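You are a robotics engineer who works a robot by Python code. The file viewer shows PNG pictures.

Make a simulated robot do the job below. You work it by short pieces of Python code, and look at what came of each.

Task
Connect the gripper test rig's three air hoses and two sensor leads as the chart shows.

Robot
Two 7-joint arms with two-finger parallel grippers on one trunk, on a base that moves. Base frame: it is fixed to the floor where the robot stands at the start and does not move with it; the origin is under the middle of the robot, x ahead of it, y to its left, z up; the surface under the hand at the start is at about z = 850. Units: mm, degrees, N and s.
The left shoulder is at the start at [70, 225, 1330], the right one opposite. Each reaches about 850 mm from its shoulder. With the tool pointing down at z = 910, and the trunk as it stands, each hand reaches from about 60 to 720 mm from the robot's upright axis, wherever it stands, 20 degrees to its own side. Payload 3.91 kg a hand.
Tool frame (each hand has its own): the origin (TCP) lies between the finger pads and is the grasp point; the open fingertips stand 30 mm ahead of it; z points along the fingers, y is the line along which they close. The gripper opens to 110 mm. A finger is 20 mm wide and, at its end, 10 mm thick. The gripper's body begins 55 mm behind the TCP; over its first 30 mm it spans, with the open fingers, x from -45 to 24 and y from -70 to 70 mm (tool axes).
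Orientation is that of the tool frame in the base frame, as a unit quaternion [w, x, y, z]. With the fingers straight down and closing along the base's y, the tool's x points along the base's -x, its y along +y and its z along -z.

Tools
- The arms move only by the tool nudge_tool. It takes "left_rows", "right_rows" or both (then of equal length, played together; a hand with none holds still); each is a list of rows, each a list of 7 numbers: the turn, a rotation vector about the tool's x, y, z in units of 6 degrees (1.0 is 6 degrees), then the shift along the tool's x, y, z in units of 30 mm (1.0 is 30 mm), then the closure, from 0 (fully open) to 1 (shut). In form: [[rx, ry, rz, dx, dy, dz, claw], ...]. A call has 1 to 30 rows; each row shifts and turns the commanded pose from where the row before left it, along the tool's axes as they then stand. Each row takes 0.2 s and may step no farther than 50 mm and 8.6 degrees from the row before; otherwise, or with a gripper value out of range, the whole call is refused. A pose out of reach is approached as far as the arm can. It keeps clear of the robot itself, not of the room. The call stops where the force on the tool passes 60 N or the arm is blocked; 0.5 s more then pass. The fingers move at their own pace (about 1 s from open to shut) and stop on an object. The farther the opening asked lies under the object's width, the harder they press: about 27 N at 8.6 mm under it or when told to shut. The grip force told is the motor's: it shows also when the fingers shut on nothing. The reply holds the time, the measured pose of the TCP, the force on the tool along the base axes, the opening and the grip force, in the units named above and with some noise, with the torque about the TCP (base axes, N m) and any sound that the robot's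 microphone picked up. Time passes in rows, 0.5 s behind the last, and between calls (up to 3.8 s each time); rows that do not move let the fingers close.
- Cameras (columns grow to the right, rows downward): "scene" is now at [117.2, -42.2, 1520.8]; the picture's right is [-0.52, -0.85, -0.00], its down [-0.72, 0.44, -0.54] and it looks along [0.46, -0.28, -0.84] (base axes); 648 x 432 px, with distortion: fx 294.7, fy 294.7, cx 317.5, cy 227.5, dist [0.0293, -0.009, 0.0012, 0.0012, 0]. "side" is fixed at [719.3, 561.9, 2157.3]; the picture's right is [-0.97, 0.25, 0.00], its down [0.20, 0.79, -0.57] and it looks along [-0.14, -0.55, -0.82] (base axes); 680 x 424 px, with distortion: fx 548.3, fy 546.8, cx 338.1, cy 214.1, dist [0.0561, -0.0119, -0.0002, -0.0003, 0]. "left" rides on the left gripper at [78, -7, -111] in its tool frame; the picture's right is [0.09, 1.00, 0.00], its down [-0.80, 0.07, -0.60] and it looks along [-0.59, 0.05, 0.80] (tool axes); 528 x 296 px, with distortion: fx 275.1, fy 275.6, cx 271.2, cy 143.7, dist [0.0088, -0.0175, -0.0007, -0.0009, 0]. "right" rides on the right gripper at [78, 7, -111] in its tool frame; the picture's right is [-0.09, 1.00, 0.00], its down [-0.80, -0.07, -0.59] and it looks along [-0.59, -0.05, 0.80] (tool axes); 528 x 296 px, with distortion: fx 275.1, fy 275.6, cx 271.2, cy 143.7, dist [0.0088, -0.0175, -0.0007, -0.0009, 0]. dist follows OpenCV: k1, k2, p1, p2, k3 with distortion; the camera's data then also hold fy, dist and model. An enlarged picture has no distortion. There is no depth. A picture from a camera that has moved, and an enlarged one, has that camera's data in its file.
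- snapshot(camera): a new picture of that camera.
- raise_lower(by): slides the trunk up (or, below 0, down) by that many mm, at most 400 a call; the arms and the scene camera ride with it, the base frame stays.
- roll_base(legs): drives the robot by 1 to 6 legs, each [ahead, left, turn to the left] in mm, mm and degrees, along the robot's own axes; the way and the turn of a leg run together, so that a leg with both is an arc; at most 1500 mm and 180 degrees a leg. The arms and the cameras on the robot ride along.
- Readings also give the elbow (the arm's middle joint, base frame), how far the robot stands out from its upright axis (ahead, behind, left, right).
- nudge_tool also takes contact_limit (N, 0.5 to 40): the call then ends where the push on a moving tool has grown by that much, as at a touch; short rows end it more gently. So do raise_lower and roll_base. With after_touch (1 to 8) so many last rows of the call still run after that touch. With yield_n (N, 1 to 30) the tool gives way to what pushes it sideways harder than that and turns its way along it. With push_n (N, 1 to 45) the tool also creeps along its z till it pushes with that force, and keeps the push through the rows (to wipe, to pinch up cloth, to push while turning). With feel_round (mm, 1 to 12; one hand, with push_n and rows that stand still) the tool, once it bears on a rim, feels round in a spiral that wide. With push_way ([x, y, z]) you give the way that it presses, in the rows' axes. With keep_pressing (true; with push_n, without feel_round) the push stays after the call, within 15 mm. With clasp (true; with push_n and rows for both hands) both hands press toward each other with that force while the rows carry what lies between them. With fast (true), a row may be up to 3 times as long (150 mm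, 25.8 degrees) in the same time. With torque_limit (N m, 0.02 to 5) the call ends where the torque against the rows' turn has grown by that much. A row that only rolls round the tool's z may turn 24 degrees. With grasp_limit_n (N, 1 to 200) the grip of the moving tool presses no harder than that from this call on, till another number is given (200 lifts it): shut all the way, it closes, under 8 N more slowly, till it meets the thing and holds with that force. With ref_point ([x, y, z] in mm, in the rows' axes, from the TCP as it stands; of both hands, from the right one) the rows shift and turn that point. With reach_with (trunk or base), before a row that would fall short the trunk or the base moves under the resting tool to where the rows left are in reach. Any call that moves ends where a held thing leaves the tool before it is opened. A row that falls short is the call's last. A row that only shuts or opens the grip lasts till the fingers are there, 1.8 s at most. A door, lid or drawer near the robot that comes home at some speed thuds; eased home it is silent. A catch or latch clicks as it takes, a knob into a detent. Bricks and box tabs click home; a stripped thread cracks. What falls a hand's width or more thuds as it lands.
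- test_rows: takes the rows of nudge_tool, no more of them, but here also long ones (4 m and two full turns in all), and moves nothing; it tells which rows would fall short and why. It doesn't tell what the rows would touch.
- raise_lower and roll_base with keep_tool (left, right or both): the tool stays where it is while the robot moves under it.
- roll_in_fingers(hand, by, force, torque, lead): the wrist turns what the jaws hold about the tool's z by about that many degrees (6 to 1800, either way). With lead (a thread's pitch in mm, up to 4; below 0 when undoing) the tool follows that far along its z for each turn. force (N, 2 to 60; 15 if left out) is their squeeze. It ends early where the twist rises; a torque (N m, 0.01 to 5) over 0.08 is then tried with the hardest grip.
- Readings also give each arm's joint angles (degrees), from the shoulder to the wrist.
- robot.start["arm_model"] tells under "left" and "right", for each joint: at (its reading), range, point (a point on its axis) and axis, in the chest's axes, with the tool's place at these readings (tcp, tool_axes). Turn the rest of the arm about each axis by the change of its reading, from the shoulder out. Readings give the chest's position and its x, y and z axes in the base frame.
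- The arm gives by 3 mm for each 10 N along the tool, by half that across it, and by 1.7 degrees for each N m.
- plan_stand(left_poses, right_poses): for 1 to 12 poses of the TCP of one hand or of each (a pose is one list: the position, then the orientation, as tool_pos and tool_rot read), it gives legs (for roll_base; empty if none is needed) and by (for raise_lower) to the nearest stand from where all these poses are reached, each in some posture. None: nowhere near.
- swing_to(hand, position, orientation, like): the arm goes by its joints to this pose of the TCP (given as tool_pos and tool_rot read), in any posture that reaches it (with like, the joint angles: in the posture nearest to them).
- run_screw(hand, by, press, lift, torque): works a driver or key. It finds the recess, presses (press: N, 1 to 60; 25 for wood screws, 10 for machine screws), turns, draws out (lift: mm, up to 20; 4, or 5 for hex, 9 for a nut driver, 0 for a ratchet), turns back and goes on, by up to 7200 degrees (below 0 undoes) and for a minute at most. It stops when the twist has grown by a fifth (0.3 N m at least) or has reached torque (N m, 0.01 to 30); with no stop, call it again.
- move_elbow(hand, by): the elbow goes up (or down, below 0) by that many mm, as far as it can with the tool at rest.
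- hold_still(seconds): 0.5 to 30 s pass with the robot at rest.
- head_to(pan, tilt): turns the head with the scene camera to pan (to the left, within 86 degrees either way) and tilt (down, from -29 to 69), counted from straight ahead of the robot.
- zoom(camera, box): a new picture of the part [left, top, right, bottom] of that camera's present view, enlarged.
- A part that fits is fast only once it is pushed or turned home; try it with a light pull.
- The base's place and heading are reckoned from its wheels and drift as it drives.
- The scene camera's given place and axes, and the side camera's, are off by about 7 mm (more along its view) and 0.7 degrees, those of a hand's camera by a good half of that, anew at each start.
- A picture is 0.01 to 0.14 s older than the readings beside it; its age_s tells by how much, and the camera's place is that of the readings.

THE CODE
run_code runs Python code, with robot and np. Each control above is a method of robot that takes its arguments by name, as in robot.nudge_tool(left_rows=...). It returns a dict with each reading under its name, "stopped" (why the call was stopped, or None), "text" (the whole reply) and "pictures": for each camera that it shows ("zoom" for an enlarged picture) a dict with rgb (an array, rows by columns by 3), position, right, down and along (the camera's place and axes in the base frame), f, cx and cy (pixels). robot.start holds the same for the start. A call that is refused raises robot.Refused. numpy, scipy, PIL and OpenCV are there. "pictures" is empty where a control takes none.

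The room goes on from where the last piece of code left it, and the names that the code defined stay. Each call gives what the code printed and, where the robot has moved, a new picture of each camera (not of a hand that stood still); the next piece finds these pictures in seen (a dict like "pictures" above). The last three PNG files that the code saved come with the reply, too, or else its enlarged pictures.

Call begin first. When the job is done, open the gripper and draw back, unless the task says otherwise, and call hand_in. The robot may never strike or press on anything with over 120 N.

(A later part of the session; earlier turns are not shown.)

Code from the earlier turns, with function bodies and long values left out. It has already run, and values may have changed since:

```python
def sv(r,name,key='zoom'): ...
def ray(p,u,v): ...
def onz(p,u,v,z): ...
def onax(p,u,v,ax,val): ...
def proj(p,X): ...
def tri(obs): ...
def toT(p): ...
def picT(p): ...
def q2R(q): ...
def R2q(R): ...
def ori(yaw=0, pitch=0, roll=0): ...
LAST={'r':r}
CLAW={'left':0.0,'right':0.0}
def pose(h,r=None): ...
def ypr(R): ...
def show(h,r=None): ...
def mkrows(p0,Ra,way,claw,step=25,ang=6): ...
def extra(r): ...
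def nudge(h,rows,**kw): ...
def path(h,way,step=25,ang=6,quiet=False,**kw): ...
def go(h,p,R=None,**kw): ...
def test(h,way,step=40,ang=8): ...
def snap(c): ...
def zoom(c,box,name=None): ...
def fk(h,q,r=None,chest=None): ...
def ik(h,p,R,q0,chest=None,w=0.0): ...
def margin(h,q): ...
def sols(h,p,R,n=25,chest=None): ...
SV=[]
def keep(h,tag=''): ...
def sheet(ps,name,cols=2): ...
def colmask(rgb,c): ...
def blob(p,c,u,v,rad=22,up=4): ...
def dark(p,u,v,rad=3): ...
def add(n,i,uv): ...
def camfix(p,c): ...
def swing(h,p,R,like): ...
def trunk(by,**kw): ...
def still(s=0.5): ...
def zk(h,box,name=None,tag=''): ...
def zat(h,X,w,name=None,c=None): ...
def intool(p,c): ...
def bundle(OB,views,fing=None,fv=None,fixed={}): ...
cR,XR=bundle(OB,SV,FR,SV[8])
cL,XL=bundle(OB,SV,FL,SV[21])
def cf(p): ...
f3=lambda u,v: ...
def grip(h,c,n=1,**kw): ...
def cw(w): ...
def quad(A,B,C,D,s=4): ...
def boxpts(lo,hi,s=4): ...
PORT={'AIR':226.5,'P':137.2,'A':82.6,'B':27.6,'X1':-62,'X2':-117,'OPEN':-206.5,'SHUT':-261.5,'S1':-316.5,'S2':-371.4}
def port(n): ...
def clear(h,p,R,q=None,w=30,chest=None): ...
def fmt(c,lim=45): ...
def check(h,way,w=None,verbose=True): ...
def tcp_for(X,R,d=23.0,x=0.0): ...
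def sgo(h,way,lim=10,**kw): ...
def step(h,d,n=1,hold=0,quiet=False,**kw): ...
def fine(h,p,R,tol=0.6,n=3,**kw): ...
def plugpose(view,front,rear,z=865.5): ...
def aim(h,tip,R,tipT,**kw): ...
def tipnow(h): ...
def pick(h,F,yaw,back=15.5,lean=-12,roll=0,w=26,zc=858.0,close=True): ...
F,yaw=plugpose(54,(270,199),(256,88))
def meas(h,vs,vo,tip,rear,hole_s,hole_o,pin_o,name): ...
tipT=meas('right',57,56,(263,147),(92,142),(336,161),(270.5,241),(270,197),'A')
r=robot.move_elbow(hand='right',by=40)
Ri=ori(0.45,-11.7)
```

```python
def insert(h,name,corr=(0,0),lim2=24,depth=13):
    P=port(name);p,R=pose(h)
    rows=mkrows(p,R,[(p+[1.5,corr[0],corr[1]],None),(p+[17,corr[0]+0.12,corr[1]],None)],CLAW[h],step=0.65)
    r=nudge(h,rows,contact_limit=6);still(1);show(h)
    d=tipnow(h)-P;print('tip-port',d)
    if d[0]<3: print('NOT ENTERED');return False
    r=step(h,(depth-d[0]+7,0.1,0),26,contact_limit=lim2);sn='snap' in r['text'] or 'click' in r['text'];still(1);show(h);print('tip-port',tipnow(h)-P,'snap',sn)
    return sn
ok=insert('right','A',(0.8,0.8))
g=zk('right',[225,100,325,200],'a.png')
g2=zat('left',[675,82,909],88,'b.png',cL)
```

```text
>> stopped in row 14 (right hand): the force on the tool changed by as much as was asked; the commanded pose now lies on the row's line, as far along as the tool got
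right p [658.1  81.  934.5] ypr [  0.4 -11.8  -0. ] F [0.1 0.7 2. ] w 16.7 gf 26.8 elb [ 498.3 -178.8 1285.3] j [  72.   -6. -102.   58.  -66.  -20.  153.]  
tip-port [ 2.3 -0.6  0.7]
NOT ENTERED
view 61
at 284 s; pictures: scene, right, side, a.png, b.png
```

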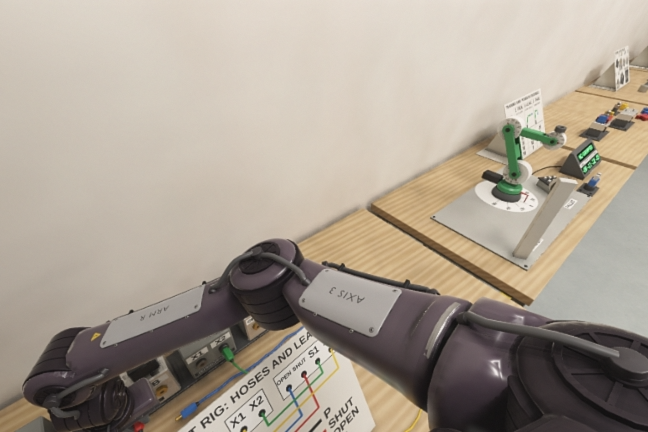

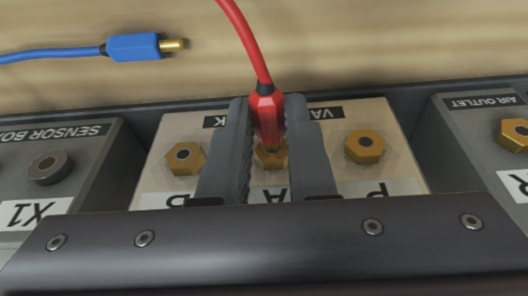

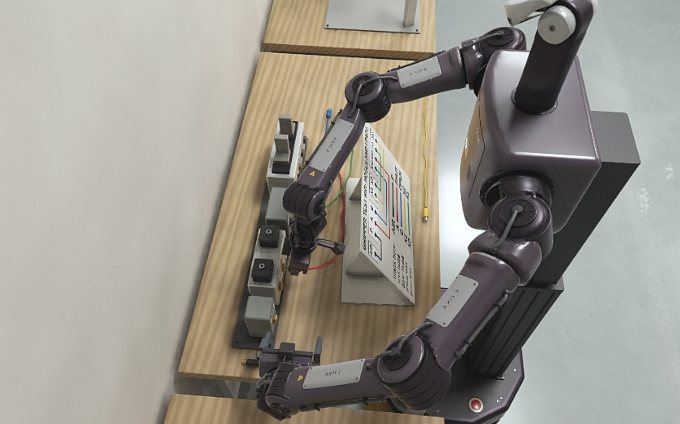

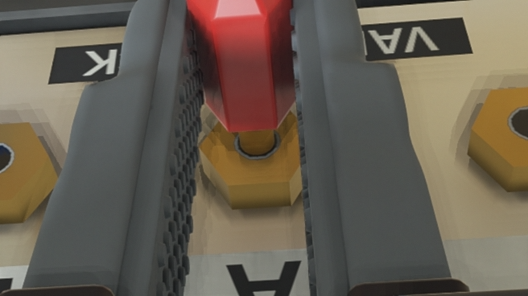

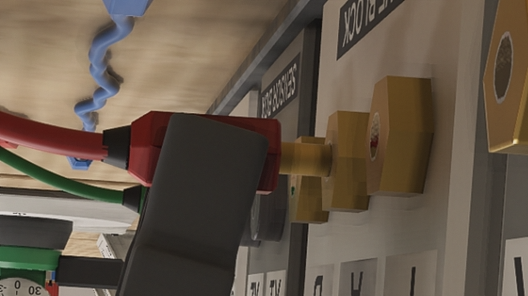

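```python
r=step('right',(18,0.15,0.5),28,contact_limit=24);still(1);show('right');print(tipnow('right')-port('A'))
g=zk('right',[225,100,325,200],'a.png')
g2=zat('left',[675,82,909],88,'b.png',cL)
```

```text
>> heard: snap
d [18.   0.1  0.5] moved [11.9  0.5  0.7] at [670.1  81.5 935.2] F [-10.   -3.2   0.1] T [-0.06, 0.19, 0.0] w 16.7 
right p [670.1  81.4 935.2] ypr [  0.4 -11.    0.1] F [-10.3  -2.2   0.3] w 16.7 gf 26.9 elb [ 500.  -166.6 1286.4] j [  72.   -8. -102.   53.  -66.  -18.  149.]  
[13.9 -0.3  1. ]
view 63
at 290 s; pictures: scene, right, side, a.png, b.png
```

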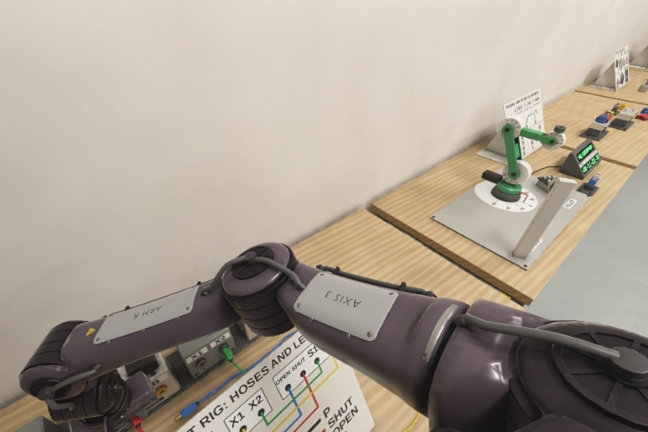

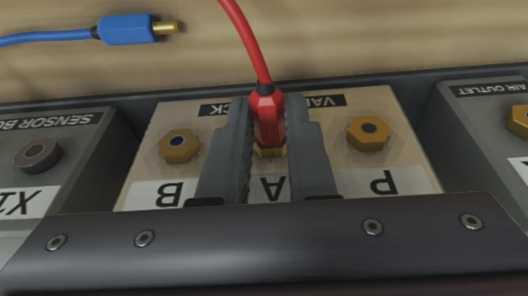

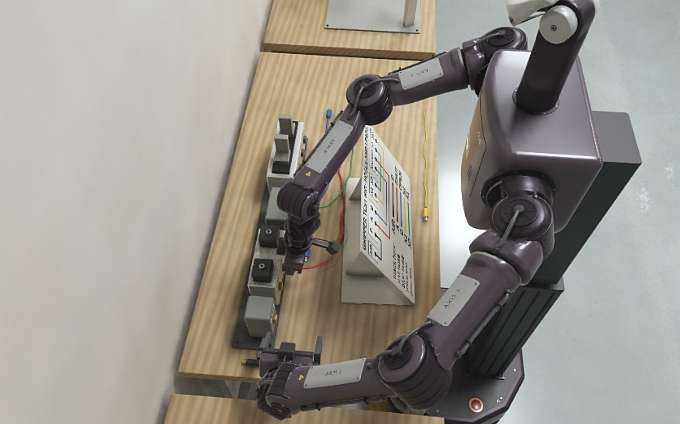

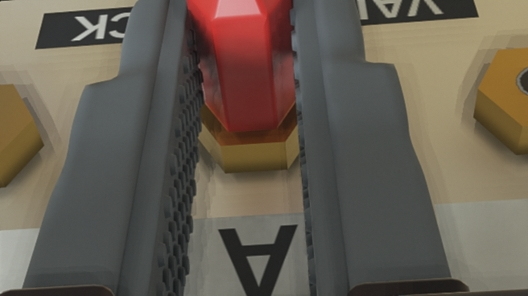

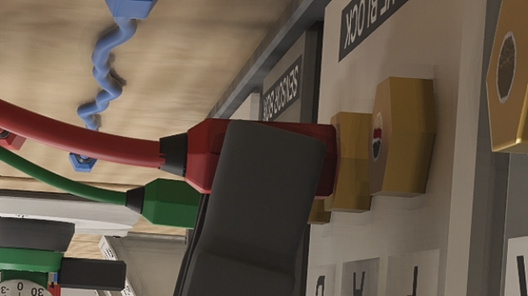

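```python
def tug(h):
    p0,_=pose(h)
    for i in range(6):
        F=toT(LAST['r'][h+'_force'])[0]
        if F>5: break
        step(h,(-min(5,max(1.5,(6.5-F)/2.2)),0,0),4,3,quiet=True);still(0.6)
        if pose(h)[0][0]<p0[0]-3: print('CAME OUT');show(h);return False
    p1,_=pose(h);print('pull %.1f N, moved %.1f'%(toT(LAST['r'][h+'_force'])[0],p1[0]-p0[0]))
    step(h,(3,0,0),4,2,quiet=True);return True
assert tug('right')
grip('right',cw(30),5)
r=sgo('right',[([666,81,962],Ri),([648,70,960],Ri)],step=6)
CLAW['right']=cw(26)
r=sgo('right',[([645,25,955],ori(5,-12)),([640,15,935],ori(20,-12)),([632,5,930],ori(55,-12)),([628,5,925],ori(90,-14))],step=10,ang=5)
still(2)
g=zat('right',[645,2,862],200,'a.png',cR)
g2=zat('left',[675,30,940],160,'b.png',cL)
```

```text
pull 5.8 N, moved -0.4
right p [670.2  82.2 935.5] ypr [  0.2 -11.7   0.2] F [-0.9  0.  -0.5] w 29.7 gf 0.1 elb [ 498.7 -168.4 1282.8] j [  72.   -7. -102.   55.  -66.  -19.  150.]  
clear: fing/rig 6, body/rig 21, cam/chart 23
right p [647.2  71.  958.5] ypr [  0.8 -11.6   0. ] F [0.5 0.2 0.2] w 29.7 gf 0.2 elb [ 506.1 -198.6 1292.1] j [ 74.  -1. -99.  67. -71. -22. 156.]  
clear: body/rig 17, cam/chart 21, fing/rig 28
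right p [626.7   2.6 924.6] ypr [ 89.9 -14.1  -0.1] F [ 0.5 -0.4  0.6] w 25.5 gf 0.0 elb [ 511.8 -280.7 1333.8] j [  82.   14. -119.   80.  -46.    3.   68.]  
view 64
view 65
at 307 s; pictures: scene, right, side, a.png, b.png
```

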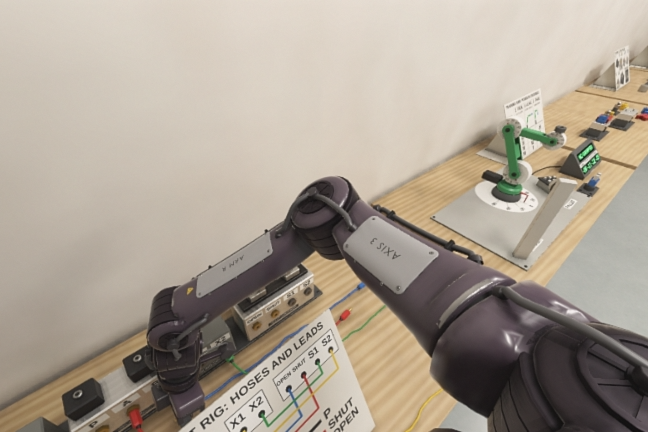

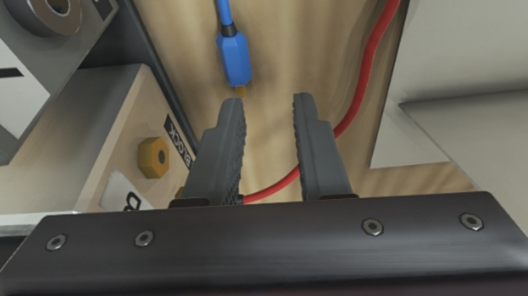

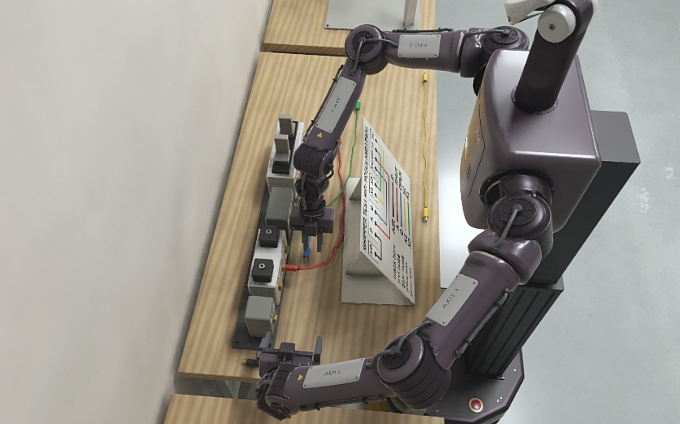

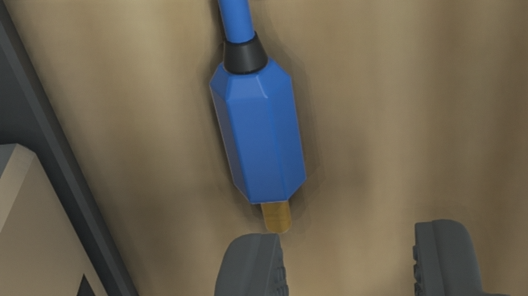

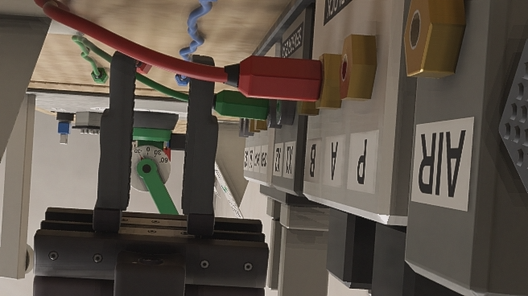

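```python
F,yaw=plugpose(64,(267,202),(246,97))
F2=F-[9,0,0]
R=pick('right',F2,90.5,back=16,lean=-14,w=44,close=False)
g=zk('right',[200,60,340,200],'a.png')
g2=zat('left',[675,30,920],160,'b.png',cL)
```

```text
front [646.3  14.4 865.5] rear [645.9 -12.9 865.5] len 27.4 yaw 89.2
clear: body/rig 5
right p [637.4  -6.1 900.8] ypr [ 90.5 -14.3   0.1] F [ 0.7 -1.2 -0.6] w 43.6 gf 0.1 elb [ 510.4 -274.7 1321.1] j [  81.   13. -121.   76.  -42.    5.   65.]  
right p [637.   -6.5 902.6] ypr [ 90.6 -13.8   0.2] F [ 0.7 -0.3 -0.2] w 43.6 gf 0.1 elb [ 512.4 -273.1 1321.8] j [  81.   13. -121.   76.  -43.    4.   65.]  
d [  0.4  -0.9 -17.3] moved [  0.    0.  -18.9] at [637.   -6.5 883.7] F [-0.3  0.2 -0.3] T [-0.0, 0.01, 0.02] w 43.6 
  >> stopped in row 8 (right hand): the force on the tool changed by as much as was asked; the commanded pose now lies on the row's line, as far along as the tool got
d [ 0  0 -9] moved [ 3.1  0.7 -3. ] at [638.6  -6.9 881.5] F [-0.1 -0.4  0.5] T [-0.02, 0.02, 0.0] w 43.6 stopped in row 8 (right hand): the force on the tool changed by as much as was asked; the commanded pose now lies on the row's line, as far along as the tool got
right p [638.5  -6.9 881.6] ypr [ 90.6 -13.8   0.2] F [ 0.1  0.  -0.2] w 43.6 gf 0.0 elb [ 508.9 -271.8 1310.7] j [  78.   12. -122.   72.  -41.    5.   64.]  
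target [637.4  -7.4 881.3] err [1.  0.5 0.3]
view 67
at 319 s; pictures: scene, right, side, a.png, b.png
```

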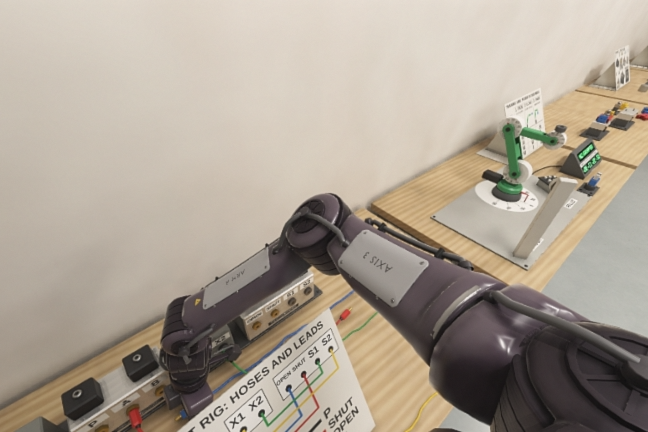

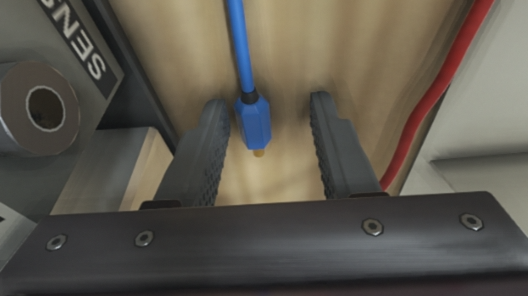

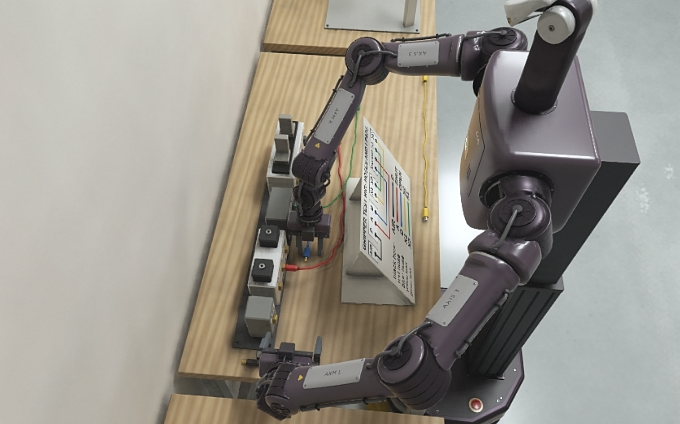

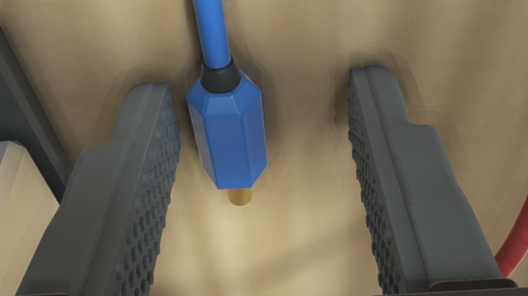

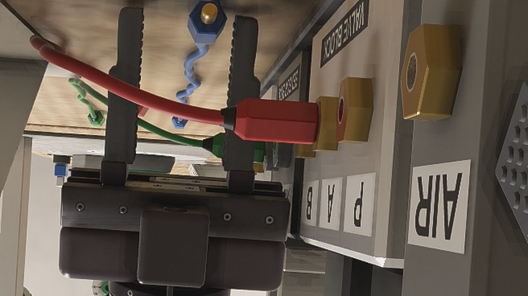

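```python
step('right',(0,0,0.5),1,1,quiet=True);grip('right',1.0,8);still(1)
assert 13<LAST['r']['right_grip_width']<19
g=zk('right',[220,60,320,160],'a.png')
Ri=ori(0.45,-14)
r=sgo('right',[([628,-6,900],ori(90,-14)),([626,0,930],ori(80,-14)),([632,15,938],ori(40,-14)),([640,27,950],Ri)],step=8,ang=4,lim=4)
still(2);show('right')
g=zk('right',[200,60,340,200],'b.png');print(len(SV)-1)
g2=zat('left',[670,27,915],110,'c.png',cL)
```

```text
right p [637.1  -6.9 882.2] ypr [ 90.5 -14.1   0.6] F [-0.2 -0.5  0.1] w 16.6 gf 27.4 elb [ 511.1 -272.7 1309.9] j [  78.   12. -122.   73.  -41.    4.   64.]  
clear: body/rig 10, cam/chart 16
right p [640.7  27.2 951. ] ypr [  0.6 -13.7   0.1] F [-0.2  0.8  0.3] w 16.6 gf 27.0 elb [ 503.2 -246.2 1287.4] j [  73.    8. -100.   77.  -69.  -27.  156.]  
right p [640.7  27.  950.8] ypr [  0.6 -13.6  -0.1] F [-0.1 -0.4  0.2] w 16.6 gf 26.5 elb [ 503.2 -246.2 1287.4] j [  73.    8. -100.   77.  -69.  -27.  156.]  
69
view 70
at 331 s; pictures: scene, right, side, a.png, b.png, c.png
```

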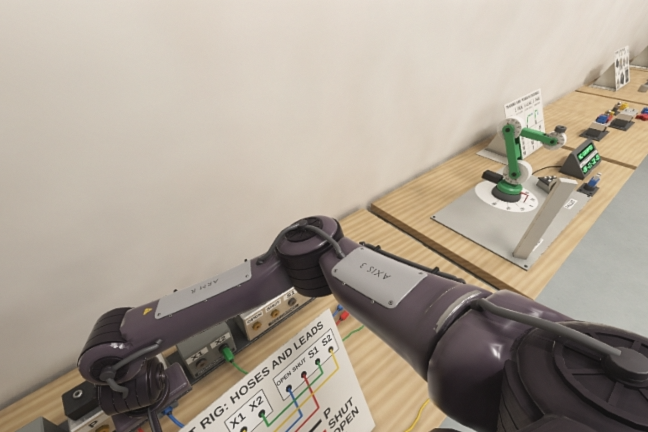

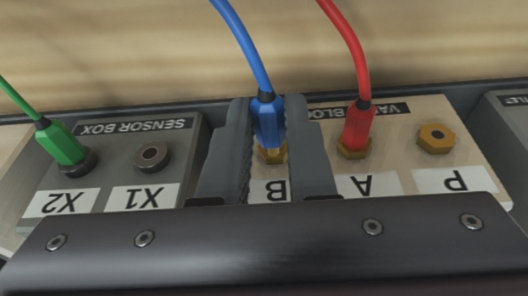

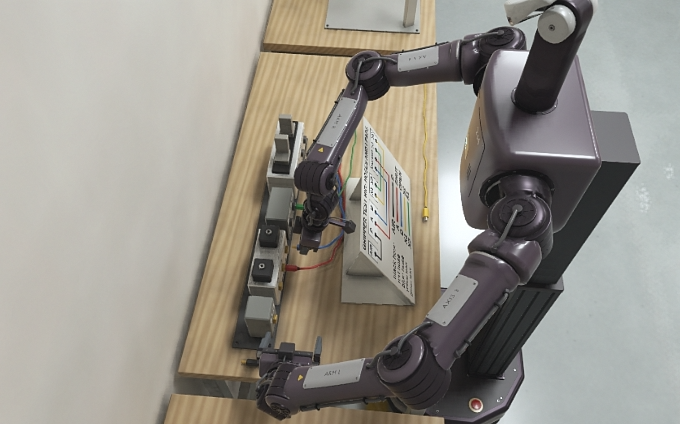

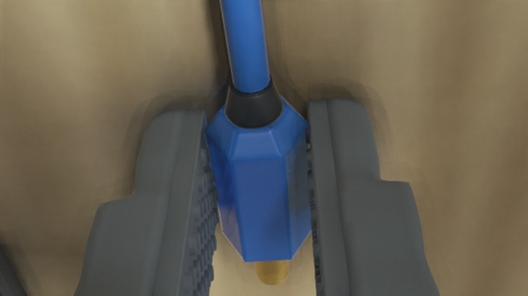

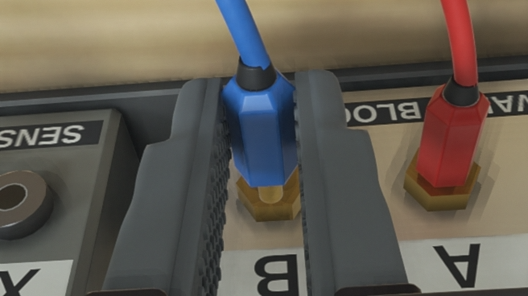

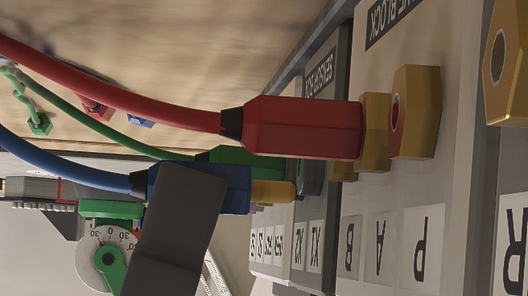

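```python
gs=cf(SV[70]);p,R=pose('right')
T=onax(gs,295,192,1,p[1]+0.4);B=onax(gs,149,183,1,p[1]);H=onax(gs,395,115,1,PORT['P']);print(T,B,H,port('P'),np.degrees(np.arctan2(T[2]-B[2],T[0]-B[0])))
Tc=T+[0.6,0,-1.2];print(onz(cf(SV[69]),271,204,Tc[2]+2))
tipT=R.T@(Tc-p);print(tipT)
Ri=ori(0.45,-13.7)
print(fmt(clear('right',port('B')+[14,0,0]-Ri@tipT,Ri,w=17)))
aim('right',port('B')-[4.5,0,-0.5],Ri,tipT)
g=zk('right',[225,100,325,200],'a.png');print(len(SV)-1)
g2=zat('left',[675,27,940],140,'b.png',cL)
```

```text
[679.   27.4 926.9] [633.7  27.  927.4] [687.6 137.2 912.6] [689.2 137.2 909.3] -0.562120617871485
[678.2  25.7 927.7]
[-32.   -0.1  33.5]
fing/rig 8, body/rig 11
right p [645.7  28.8 935.3] ypr [  0.7 -13.8  -0.2] F [ 0.6 -0.3 -0.3] w 16.6 gf 26.8 elb [ 503.1 -240.5 1281.2] j [  71.    7. -100.   74.  -66.  -27.  154.]  
tip at [684.7  29.3 910.4]
71
view 72
at 341 s; pictures: scene, right, side, a.png, b.png
```

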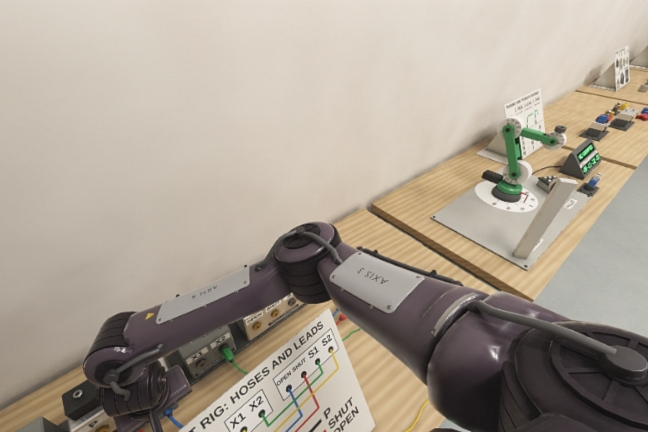

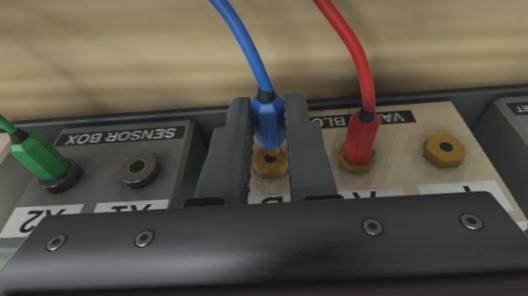

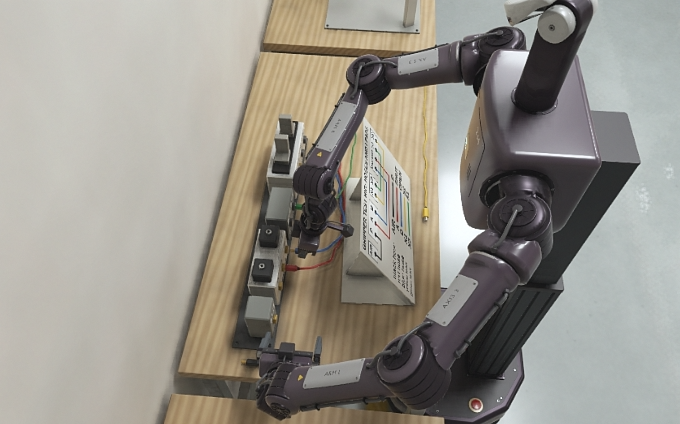

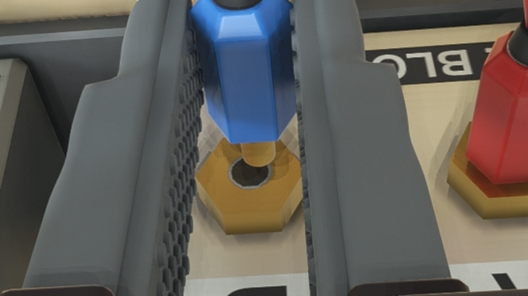

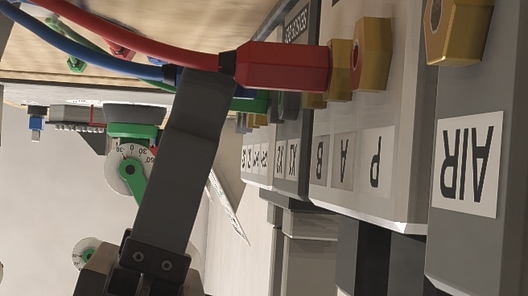

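```python
def insert(h,name,corr=(0,0),lim2=24,depth=14):
    P=port(name);p,R=pose(h)
    rows=mkrows(p,R,[(p+[1.5,corr[0],corr[1]],None),(p+[16,corr[0]+0.12,corr[1]],None)],CLAW[h],step=0.65)
    r=nudge(h,rows,contact_limit=6);still(1);show(h)
    d=tipnow(h)-P;print('tip-port',d)
    if d[0]<1.8: print('NOT ENTERED');return False
    r=step(h,(depth-d[0]+6.5,0.1,0.3),28,contact_limit=lim2);sn='snap' in r['text'] or 'click' in r['text'];still(1);show(h);print('tip-port',tipnow(h)-P,'snap',sn)
    return sn
step('right',(0,-2.2,0),3,2);still(1.5);print(tipnow('right')-port('B'))
g=zk('right',[225,100,325,200],'a.png')
e=tipnow('right')-port('B')
ok=insert('right','B',(float(np.clip(-0.3-e[1],-1,1)),0))
g=zk('right',[225,100,325,200],'b.png')
```

```text
d [ 0.  -2.2  0. ] moved [ 0.2 -2.1  0.1] at [645.9  26.7 935.4] F [ 1.2 -0.5 -0.1] T [0.01, 0.01, 0.06] w 16.6 
[-5.2 -0.1  1.2]
right p [659.2  25.7 934.4] ypr [  0.9 -13.4  -0.1] F [-6.7 -1.2  0.3] w 16.6 gf 27.1 elb [ 503.3 -236.9 1279.1] j [  71.    6. -100.   70.  -66.  -25.  151.]  
tip-port [ 8.  -1.3 -0.1]
  >> heard: snap
d [12.5  0.1  0.3] moved [7.  0.9 0.4] at [666.2  26.7 934.8] F [-19.1  -3.6   3.5] T [-0.03, 0.25, -0.12] w 16.6 
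right p [666.3  26.7 934.8] ypr [  0.8 -12.9   0. ] F [-17.5  -2.9   3.6] w 16.6 gf 27.2 elb [ 506.  -231.4 1280.8] j [  72.    5. -100.   67.  -66.  -24.  149.]  
tip-port [14.9 -0.5 -0. ] snap True
at 357 s; pictures: scene, right, side, a.png, b.png
```

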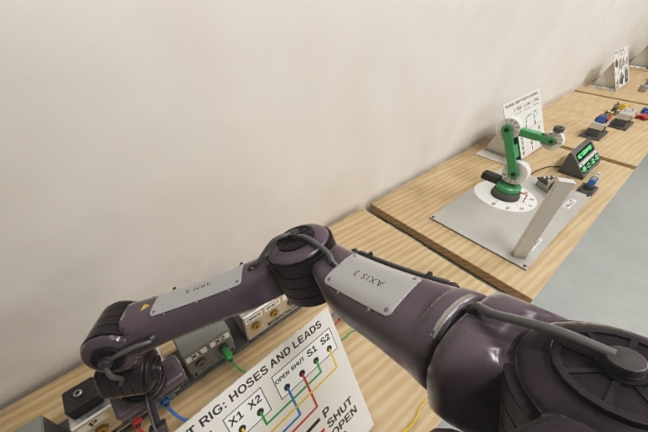

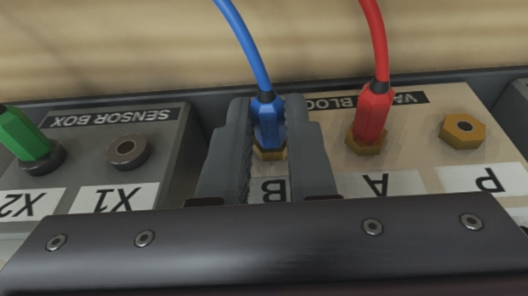

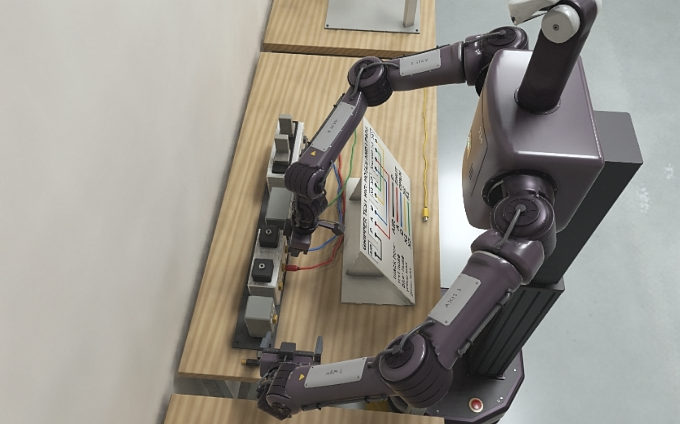

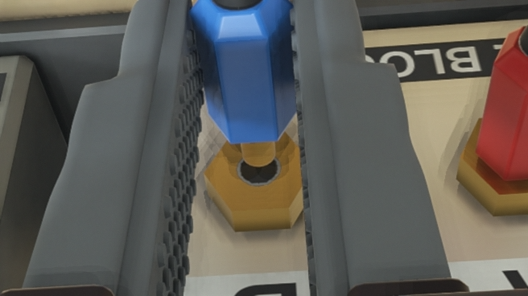

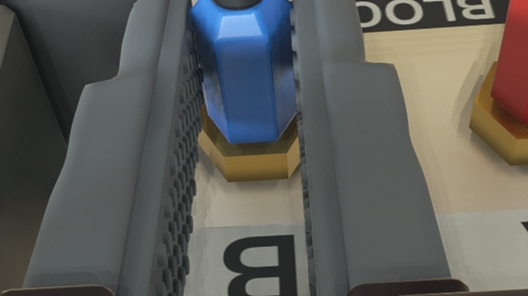

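```python
assert tug('right')
grip('right',cw(30),5)
r=sgo('right',[([664,27,962],Ri),([655,20,962],ori(0,-8)),([645,5,965],ori(45,-5)),([620,-20,975],ori(90,-5)),([615,-300,985],ori(90,-5)),([590,-480,1010],ori(90,-5))],step=14,ang=5)
still(1.5);p1=keep('right')
r=sgo('right',[([560,-470,1050],ori(0,0))],step=20,ang=7)
still(1.5);p2=keep('right');print(len(SV)-1)
zs=zoom('side',[260,70,440,290],'a.png')
sheet([p1,p2],'b.png')
```

```text
pull 7.5 N, moved -1.6
right p [664.7  25.6 934.5] ypr [  0.9 -13.8   0.1] F [ 0.8 -0.   0.9] w 30.5 gf 0.1 elb [ 500.7 -234.5 1286.2] j [  72.    5. -101.   70.  -65.  -24.  151.]  
clear: fing/rig 9, body/rig 20, cam/chart 23
right p [ 587.5 -479.7 1005.7] ypr [89.8 -5.3 -0. ] F [-0.3  0.4  0.2] w 30.5 gf 0.1 elb [ 318.4 -511.6 1384.3] j [  98.   74. -122.   84.  -65.   10.   11.]  
clear: 
right p [ 560.4 -467.6 1050.2] ypr [0.1 0.2 0.2] F [0.3 0.2 0.3] w 30.5 gf 0.1 elb [ 282.6 -520.2 1385.7] j [  95.   81. -109.   96.  -76.   -1.  104.]  
76
at 385 s; pictures: scene, right, side, a.png, b.png
```

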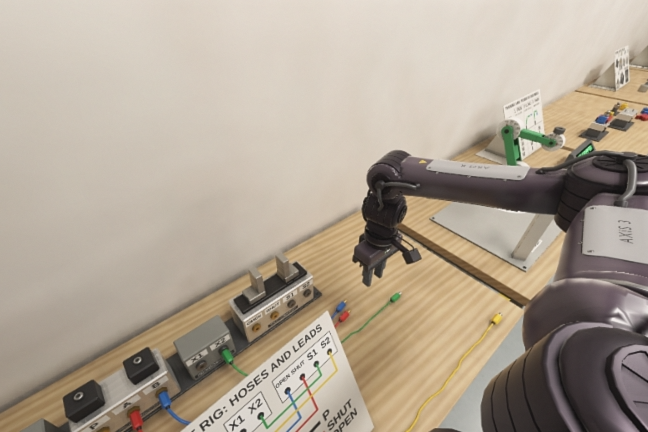

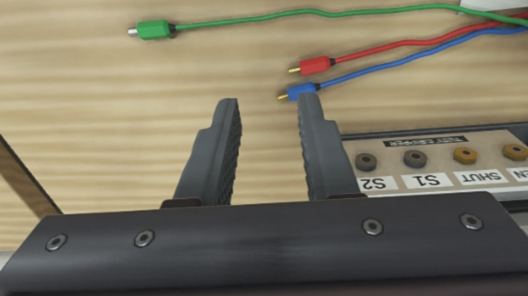

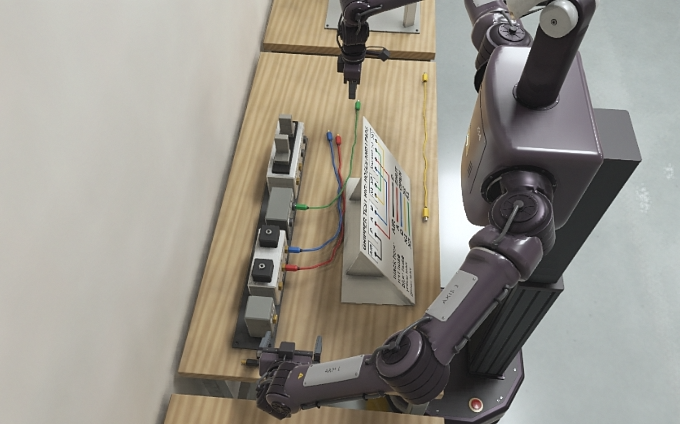

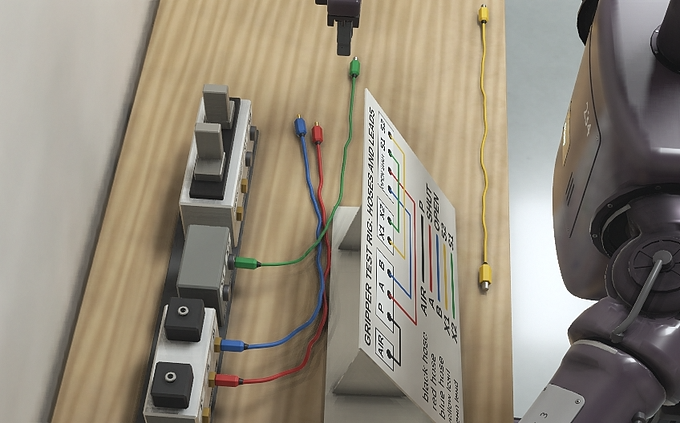

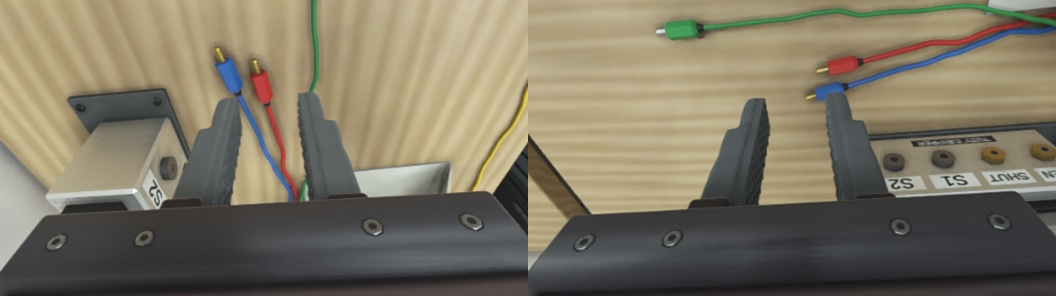

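```python
g=cf(SV[75]);g2=cf(SV[76])
for n,a,b,c,d in[('blue',(222,57),(236,92),(279,97),(315,88)),('red',(256,66),(266,102),(290,70),(330,62))]:
    print(n,onz(g,*a,858),onz(g,*b,858),'|',onz(g2,*c,858),onz(g2,*d,858))
print('green',onz(g2,128,33,858),onz(g2,170,27,858))
for P,y in[([625,-440,882],-75),([600,-425,882],-75),([550,-560,882],-90)]:
    for ch in([154,-2,1378],[154,-2,1300]):
        print(P,y,ch)
        for m,q,e in [s for s in sols('right',P,ori(y,-10),20,chest=ch) if s[2][2]>1150][:4]: print('  ',round(m),q,e,fmt(clear('right',np.array(P),ori(y,-10),q,chest=ch)))
```

```text
blue [ 631.6 -458.2  858. ] [ 625.1 -421.1  858. ] | [ 634.1 -465.1  858. ] [ 625.9 -423.3  858. ]
red [ 601.8 -446.9  858. ] [ 596.3 -406.7  858. ] | [ 602.5 -451.   858. ] [ 596.9 -407.7  858. ]
green [ 551.3 -613.7  858. ] [ 549.  -569.4  858. ]
[625, -440, 882] -75 [154, -2, 1378]
   13 [ 26.1  47.9 -30.7  67.  -70.8 -43.8 155.1] [ 327.7 -440.2 1198.9] body/rig 26, fing/rig 45
   5 [  84.4   50.9 -132.6   74.4  -45.7   -1.8 -166.8] [ 418.8 -447.8 1345.7] body/rig 26, fing/rig 45
   1 [ 48.7  56.5 -72.6  69.6 -63.5 -23.5 171. ] [ 360.6 -464.1 1263.4] body/rig 26, fing/rig 45
   0 [  78.4   53.6 -121.5   73.4  -50.1   -5.7 -171.7] [ 405.9 -455.9 1329.9] body/rig 26, fing/rig 45
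[625, -440, 882] -75 [154, -2, 1300]
   3 [ 103.8   53.7 -144.5   86.   -50.1    1.3 -162.7] [ 406.  -459.1 1329.5] body/rig 26, fing/rig 45
   2 [ 104.    53.5 -144.9   86.1  -49.8    1.5 -162.5] [ 406.6 -458.5 1330.3] body/rig 26, fing/rig 45
   1 [ 104.3   53.2 -145.6   86.1  -49.5    1.7 -162.3] [ 407.3 -457.8 1331.5] body/rig 26, fing/rig 45
   1 [ 36.1  56.8 -40.   77.5 -83.1 -35.6 171.2] [ 335.7 -468.6 1168.4] body/rig 26, fing/rig 45
[600, -425, 882] -75 [154, -2, 1378]
   13 [ 84.9 -10.4 132.2  83.2  36.7  -0.4 -89.6] [ 516.  -185.3 1338.5] 
   10 [ 22.4  51.3 -32.6  75.2 -71.6 -42.2 162. ] [ 310.3 -452.1 1204.1] 
   9 [ 12.1  38.2  -5.9  74.1 -75.1 -59.8 147.6] [ 289.4 -408.8 1151.4] 
   7 [ 26.7  54.1 -40.9  75.7 -69.9 -38.  165.3] [ 317.5 -459.9 1218.9] 
[600, -425, 882] -75 [154, -2, 1300]
   11 [ 98.4 -12.1 133.1  94.8  38.4   3.7 -97.2] [ 515.9 -176.2 1329.7] 
   0 [  77.5   66.2 -103.5   89.9  -66.3  -14.8 -171.6] [ 354.8 -491.  1266.1] 
   0 [ -63.   146.7    2.    96.3  -23.4    8.6 -140.8] [ 453.3 -388.4 1396.7] 
   0 [  76.4   66.3 -102.1   89.8  -66.7  -15.2 -171.9] [ 353.8 -491.3 1264.2] 
[550, -560, 882] -90 [154, -2, 1378]
   17 [ 49.6  -0.1  81.   64.9  67.4 -33.7 -51. ] [ 451.  -244.1 1186.4] fore/chart 35
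   16 [ 11.6  57.9 -17.1  64.7 -68.  -35.7 156.3] [ 272.  -475.7 1221.9] 
   15 [ 11.9  58.3 -18.   64.7 -67.8 -35.2 156.7] [ 272.5 -476.5 1223.4] 
   14 [ 41.6   0.8  68.5  63.9  69.8 -44.7 -42.4] [ 424.9 -247.5 1159.2] fore/chart 28
[550, -560, 882] -90 [154, -2, 1300]
   25 [ 82.4   1.9 112.   81.6  57.5  -3.4 -83.4] [ 516.1 -253.  1253.1] 
   15 [ 97.9  11.1 131.7  85.4  37.4   9.3 -99.5] [ 511.1 -296.8 1327.2] 
   11 [ 101.3   14.1  136.2   86.2   31.7   11.6 -104. ] [ 505.3 -311.  1342.8] 
   5 [ -61.5  117.3   11.1   84.8  -41.3    7.5 -159.6] [ 353.7 -489.  1350.9]
at 385 s; pictures: none, as the robot has not moved
```

```python
def elbow(h,by):
    r=robot.move_elbow(hand=h,by=by);LAST['r']=r;extra(r);show(h)
CLAW['right']=cw(23)
r=sgo('right',[([615,-455,945],ori(-30,-10))],step=20,ang=7)
elbow('right',-90)
test('right',[([627,-437,925],ori(-79,-12)),([627,-437,882],ori(-79,-12))])
```

```text
clear: 
right p [ 616.2 -456.6  944.6] ypr [-30.5 -10.   -0.5] F [-0.1 -0.4 -0.4] w 22.8 gf 0.0 elb [ 335.8 -501.7 1351.8] j [  80.   71. -110.   88.  -53.   -9.  136.]  
right p [ 616.6 -456.3  946.1] ypr [-30.4 -10.   -0.5] F [ 0.4  0.  -0.9] w 22.8 gf 0.0 elb [ 297.2 -494.7 1271. ] j [ 29.  67. -42.  84. -68. -24. 123.]  
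every row is in reach
at 389 s; pictures: scene, right, side
```

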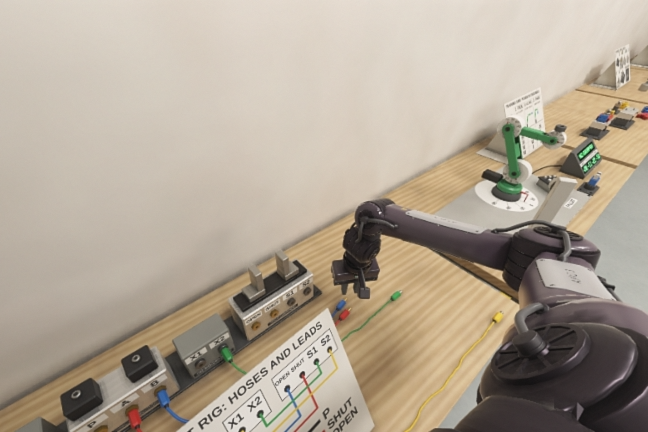

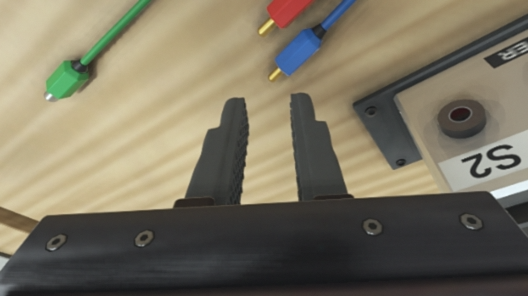

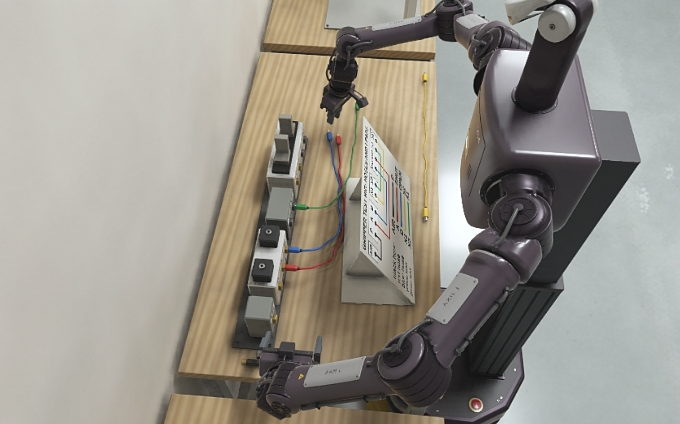

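```python
r=sgo('right',[([627,-437,920],ori(-79,-12))],step=10,ang=5)
still(2);show('right')
g=zat('right',[627,-440,862],200,'a.png',cR)
```

```text
clear: body/rig 28
right p [ 627.6 -437.2  918.6] ypr [-78.7 -12.2   0.4] F [1.  0.5 0. ] w 22.8 gf 0.2 elb [ 335.4 -456.3 1226.2] j [ 32.  53. -39.  73. -78. -42. 171.]  
right p [ 627.5 -437.2  918.5] ypr [-78.6 -12.2   0.4] F [ 0.3 -0.3  0.1] w 22.8 gf 0.0 elb [ 335.4 -456.3 1226.2] j [ 32.  53. -39.  74. -78. -42. 171.]  
view 77
at 393 s; pictures: scene, right, side, a.png
```

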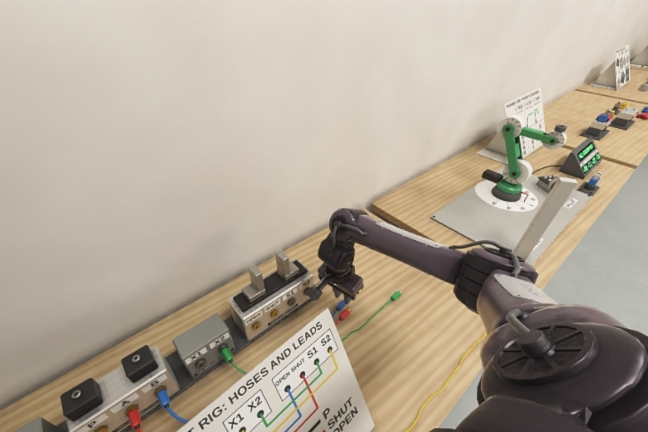

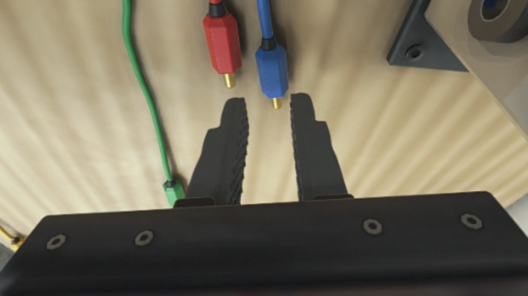

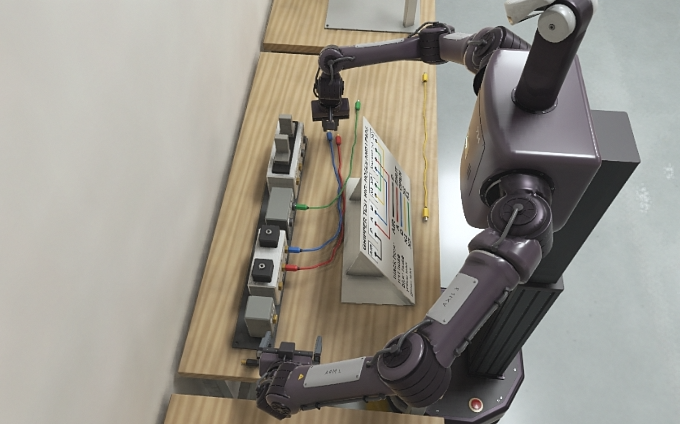

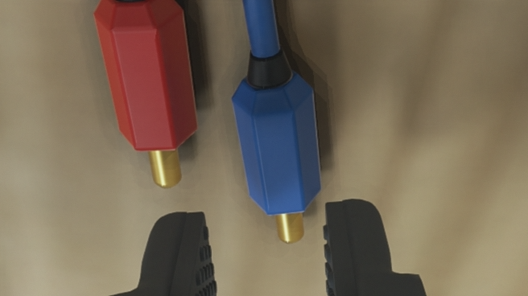

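```python
F,yaw=plugpose(77,(287,213),(273,115))
R=pick('right',F,max(yaw,-78),back=15,lean=-12,w=23)
g=zk('right',[200,60,340,200],'a.png')
```

```text
front [ 634.1 -454.9  865.5] rear [ 627.8 -429.4  865.5] len 26.3 yaw -76.2
clear: body/rig 23
right p [ 628.6 -434.3  902. ] ypr [-76.5 -12.2  -0. ] F [ 0.2  1.  -0.5] w 22.8 gf 0.1 elb [ 331.3 -453.  1220.6] j [ 31.  52. -40.  72. -73. -41. 166.]  
right p [ 629.3 -436.1  902.2] ypr [-76.  -12.1   0.1] F [ 0.4  0.7 -0.8] w 22.8 gf 0.1 elb [ 332.7 -452.5 1221.1] j [ 31.  52. -40.  72. -73. -41. 165.]  
d [ -0.    0.7 -16.7] moved [ -0.2   1.4 -15.9] at [ 629.1 -434.7  886.3] F [-0.8 -0.2  0.4] T [-0.03, -0.02, -0.02] w 22.8 
  >> stopped in row 11 (right hand): the force on the tool changed by as much as was asked; the commanded pose now lies on the row's line, as far along as the tool got
d [ 0  0 -9] moved [-0.9 -0.8 -3.7] at [ 627.9 -435.6  882.8] F [0.6 0.1 0.2] T [0.02, -0.0, 0.0] w 22.8 stopped in row 11 (right hand): the force on the tool changed by as much as was asked; the commanded pose now lies on the row's line, as far along as the tool got
right p [ 627.8 -435.7  883. ] ypr [-76. -12.   0.] F [-0.3 -0.3 -0.2] w 22.8 gf 0.0 elb [ 335.2 -445.8 1212.9] j [ 30.  51. -41.  69. -69. -41. 162.]  
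target [ 629.3 -435.5  881.5] err [-1.5 -0.3  1.5]
right p [ 628.7 -436.9  882.5] ypr [-76.3 -12.1   0.2] F [ 0.3 -0.5  1.3] w 16.5 gf 27.0 elb [ 335.9 -449.4 1214.2] j [ 31.  51. -41.  69. -70. -41. 162.]
at 411 s; pictures: scene, right, side, a.png
```

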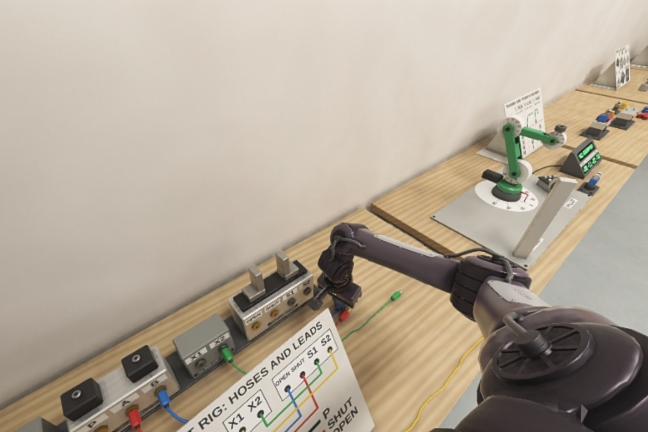

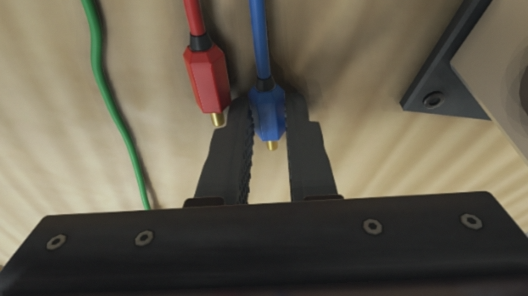

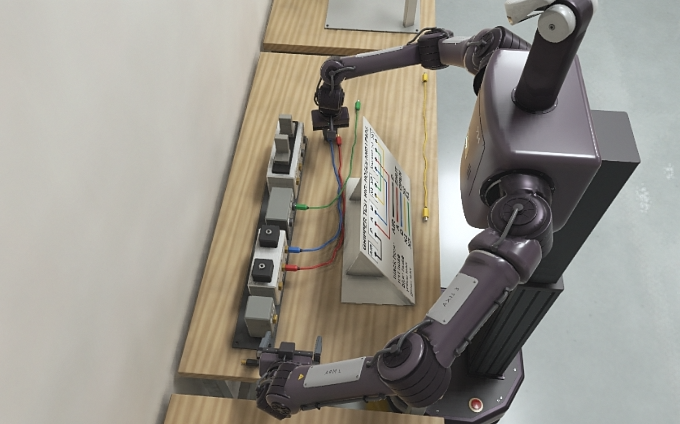

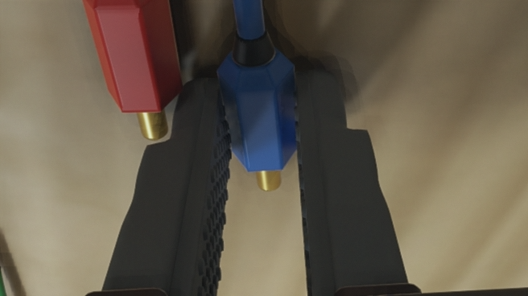

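```python
grip('right',cw(22),4)
step('right',(-0.7,3,-0.3),3,2);still(1)
grip('right',1.0,7);still(0.5)
g=zk('right',[200,60,340,200],'a.png')
Ri=ori(0.45,-12)
r=sgo('right',[([628,-425,905],ori(-72,-12)),([635,-400,935],ori(-45,-12))],step=8,ang=4)
r=sgo('right',[([640,-380,940],ori(-25,-12))],step=8,ang=4)
elbow('right',80)
zs=zoom('side',[260,70,440,290],'b.png')
```

```text
right p [ 628.6 -435.6  881.6] ypr [-76.2 -12.    0.3] F [-0.2  0.2 -0.1] w 21.5 gf 0.1 elb [ 335.9 -449.4 1214.2] j [ 31.  50. -41.  69. -70. -41. 162.]  
d [-0.7  3.  -0.3] moved [-1.5  2.7 -1.2] at [ 627.1 -432.9  880.4] F [-0.1 -1.3  1.6] T [-0.01, 0.01, -0.01] w 21.5 
right p [ 627.4 -432.4  880.5] ypr [-76.2 -12.    0.3] F [ 0.5  0.1 -0.8] w 16.5 gf 26.7 elb [ 333.9 -447.6 1211.2] j [ 31.  50. -41.  69. -70. -42. 163.]  
clear: body/rig 22
right p [ 636. -402.  934.] ypr [-45.3 -11.9  -0.1] F [-0.3 -0.4 -0.3] w 16.5 gf 27.1 elb [ 323.3 -468.9 1235.9] j [ 31.  57. -42.  84. -73. -37. 142.]  
clear: 
right p [ 639.9 -380.1  940. ] ypr [-24.9 -12.1   0.2] F [ 0.6 -0.7 -1. ] w 16.5 gf 27.3 elb [ 324.3 -471.8 1242.7] j [ 32.  58. -44.  87. -70. -34. 124.]  
right p [ 639.8 -380.2  940.2] ypr [-24.9 -12.2   0.2] F [0.3 0.3 0. ] w 16.5 gf 26.3 elb [ 358.3 -486.6 1321.2] j [ 68.  64. -95.  90. -57. -19. 138.]
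at 423 s; pictures: scene, right, side, a.png, b.png
```

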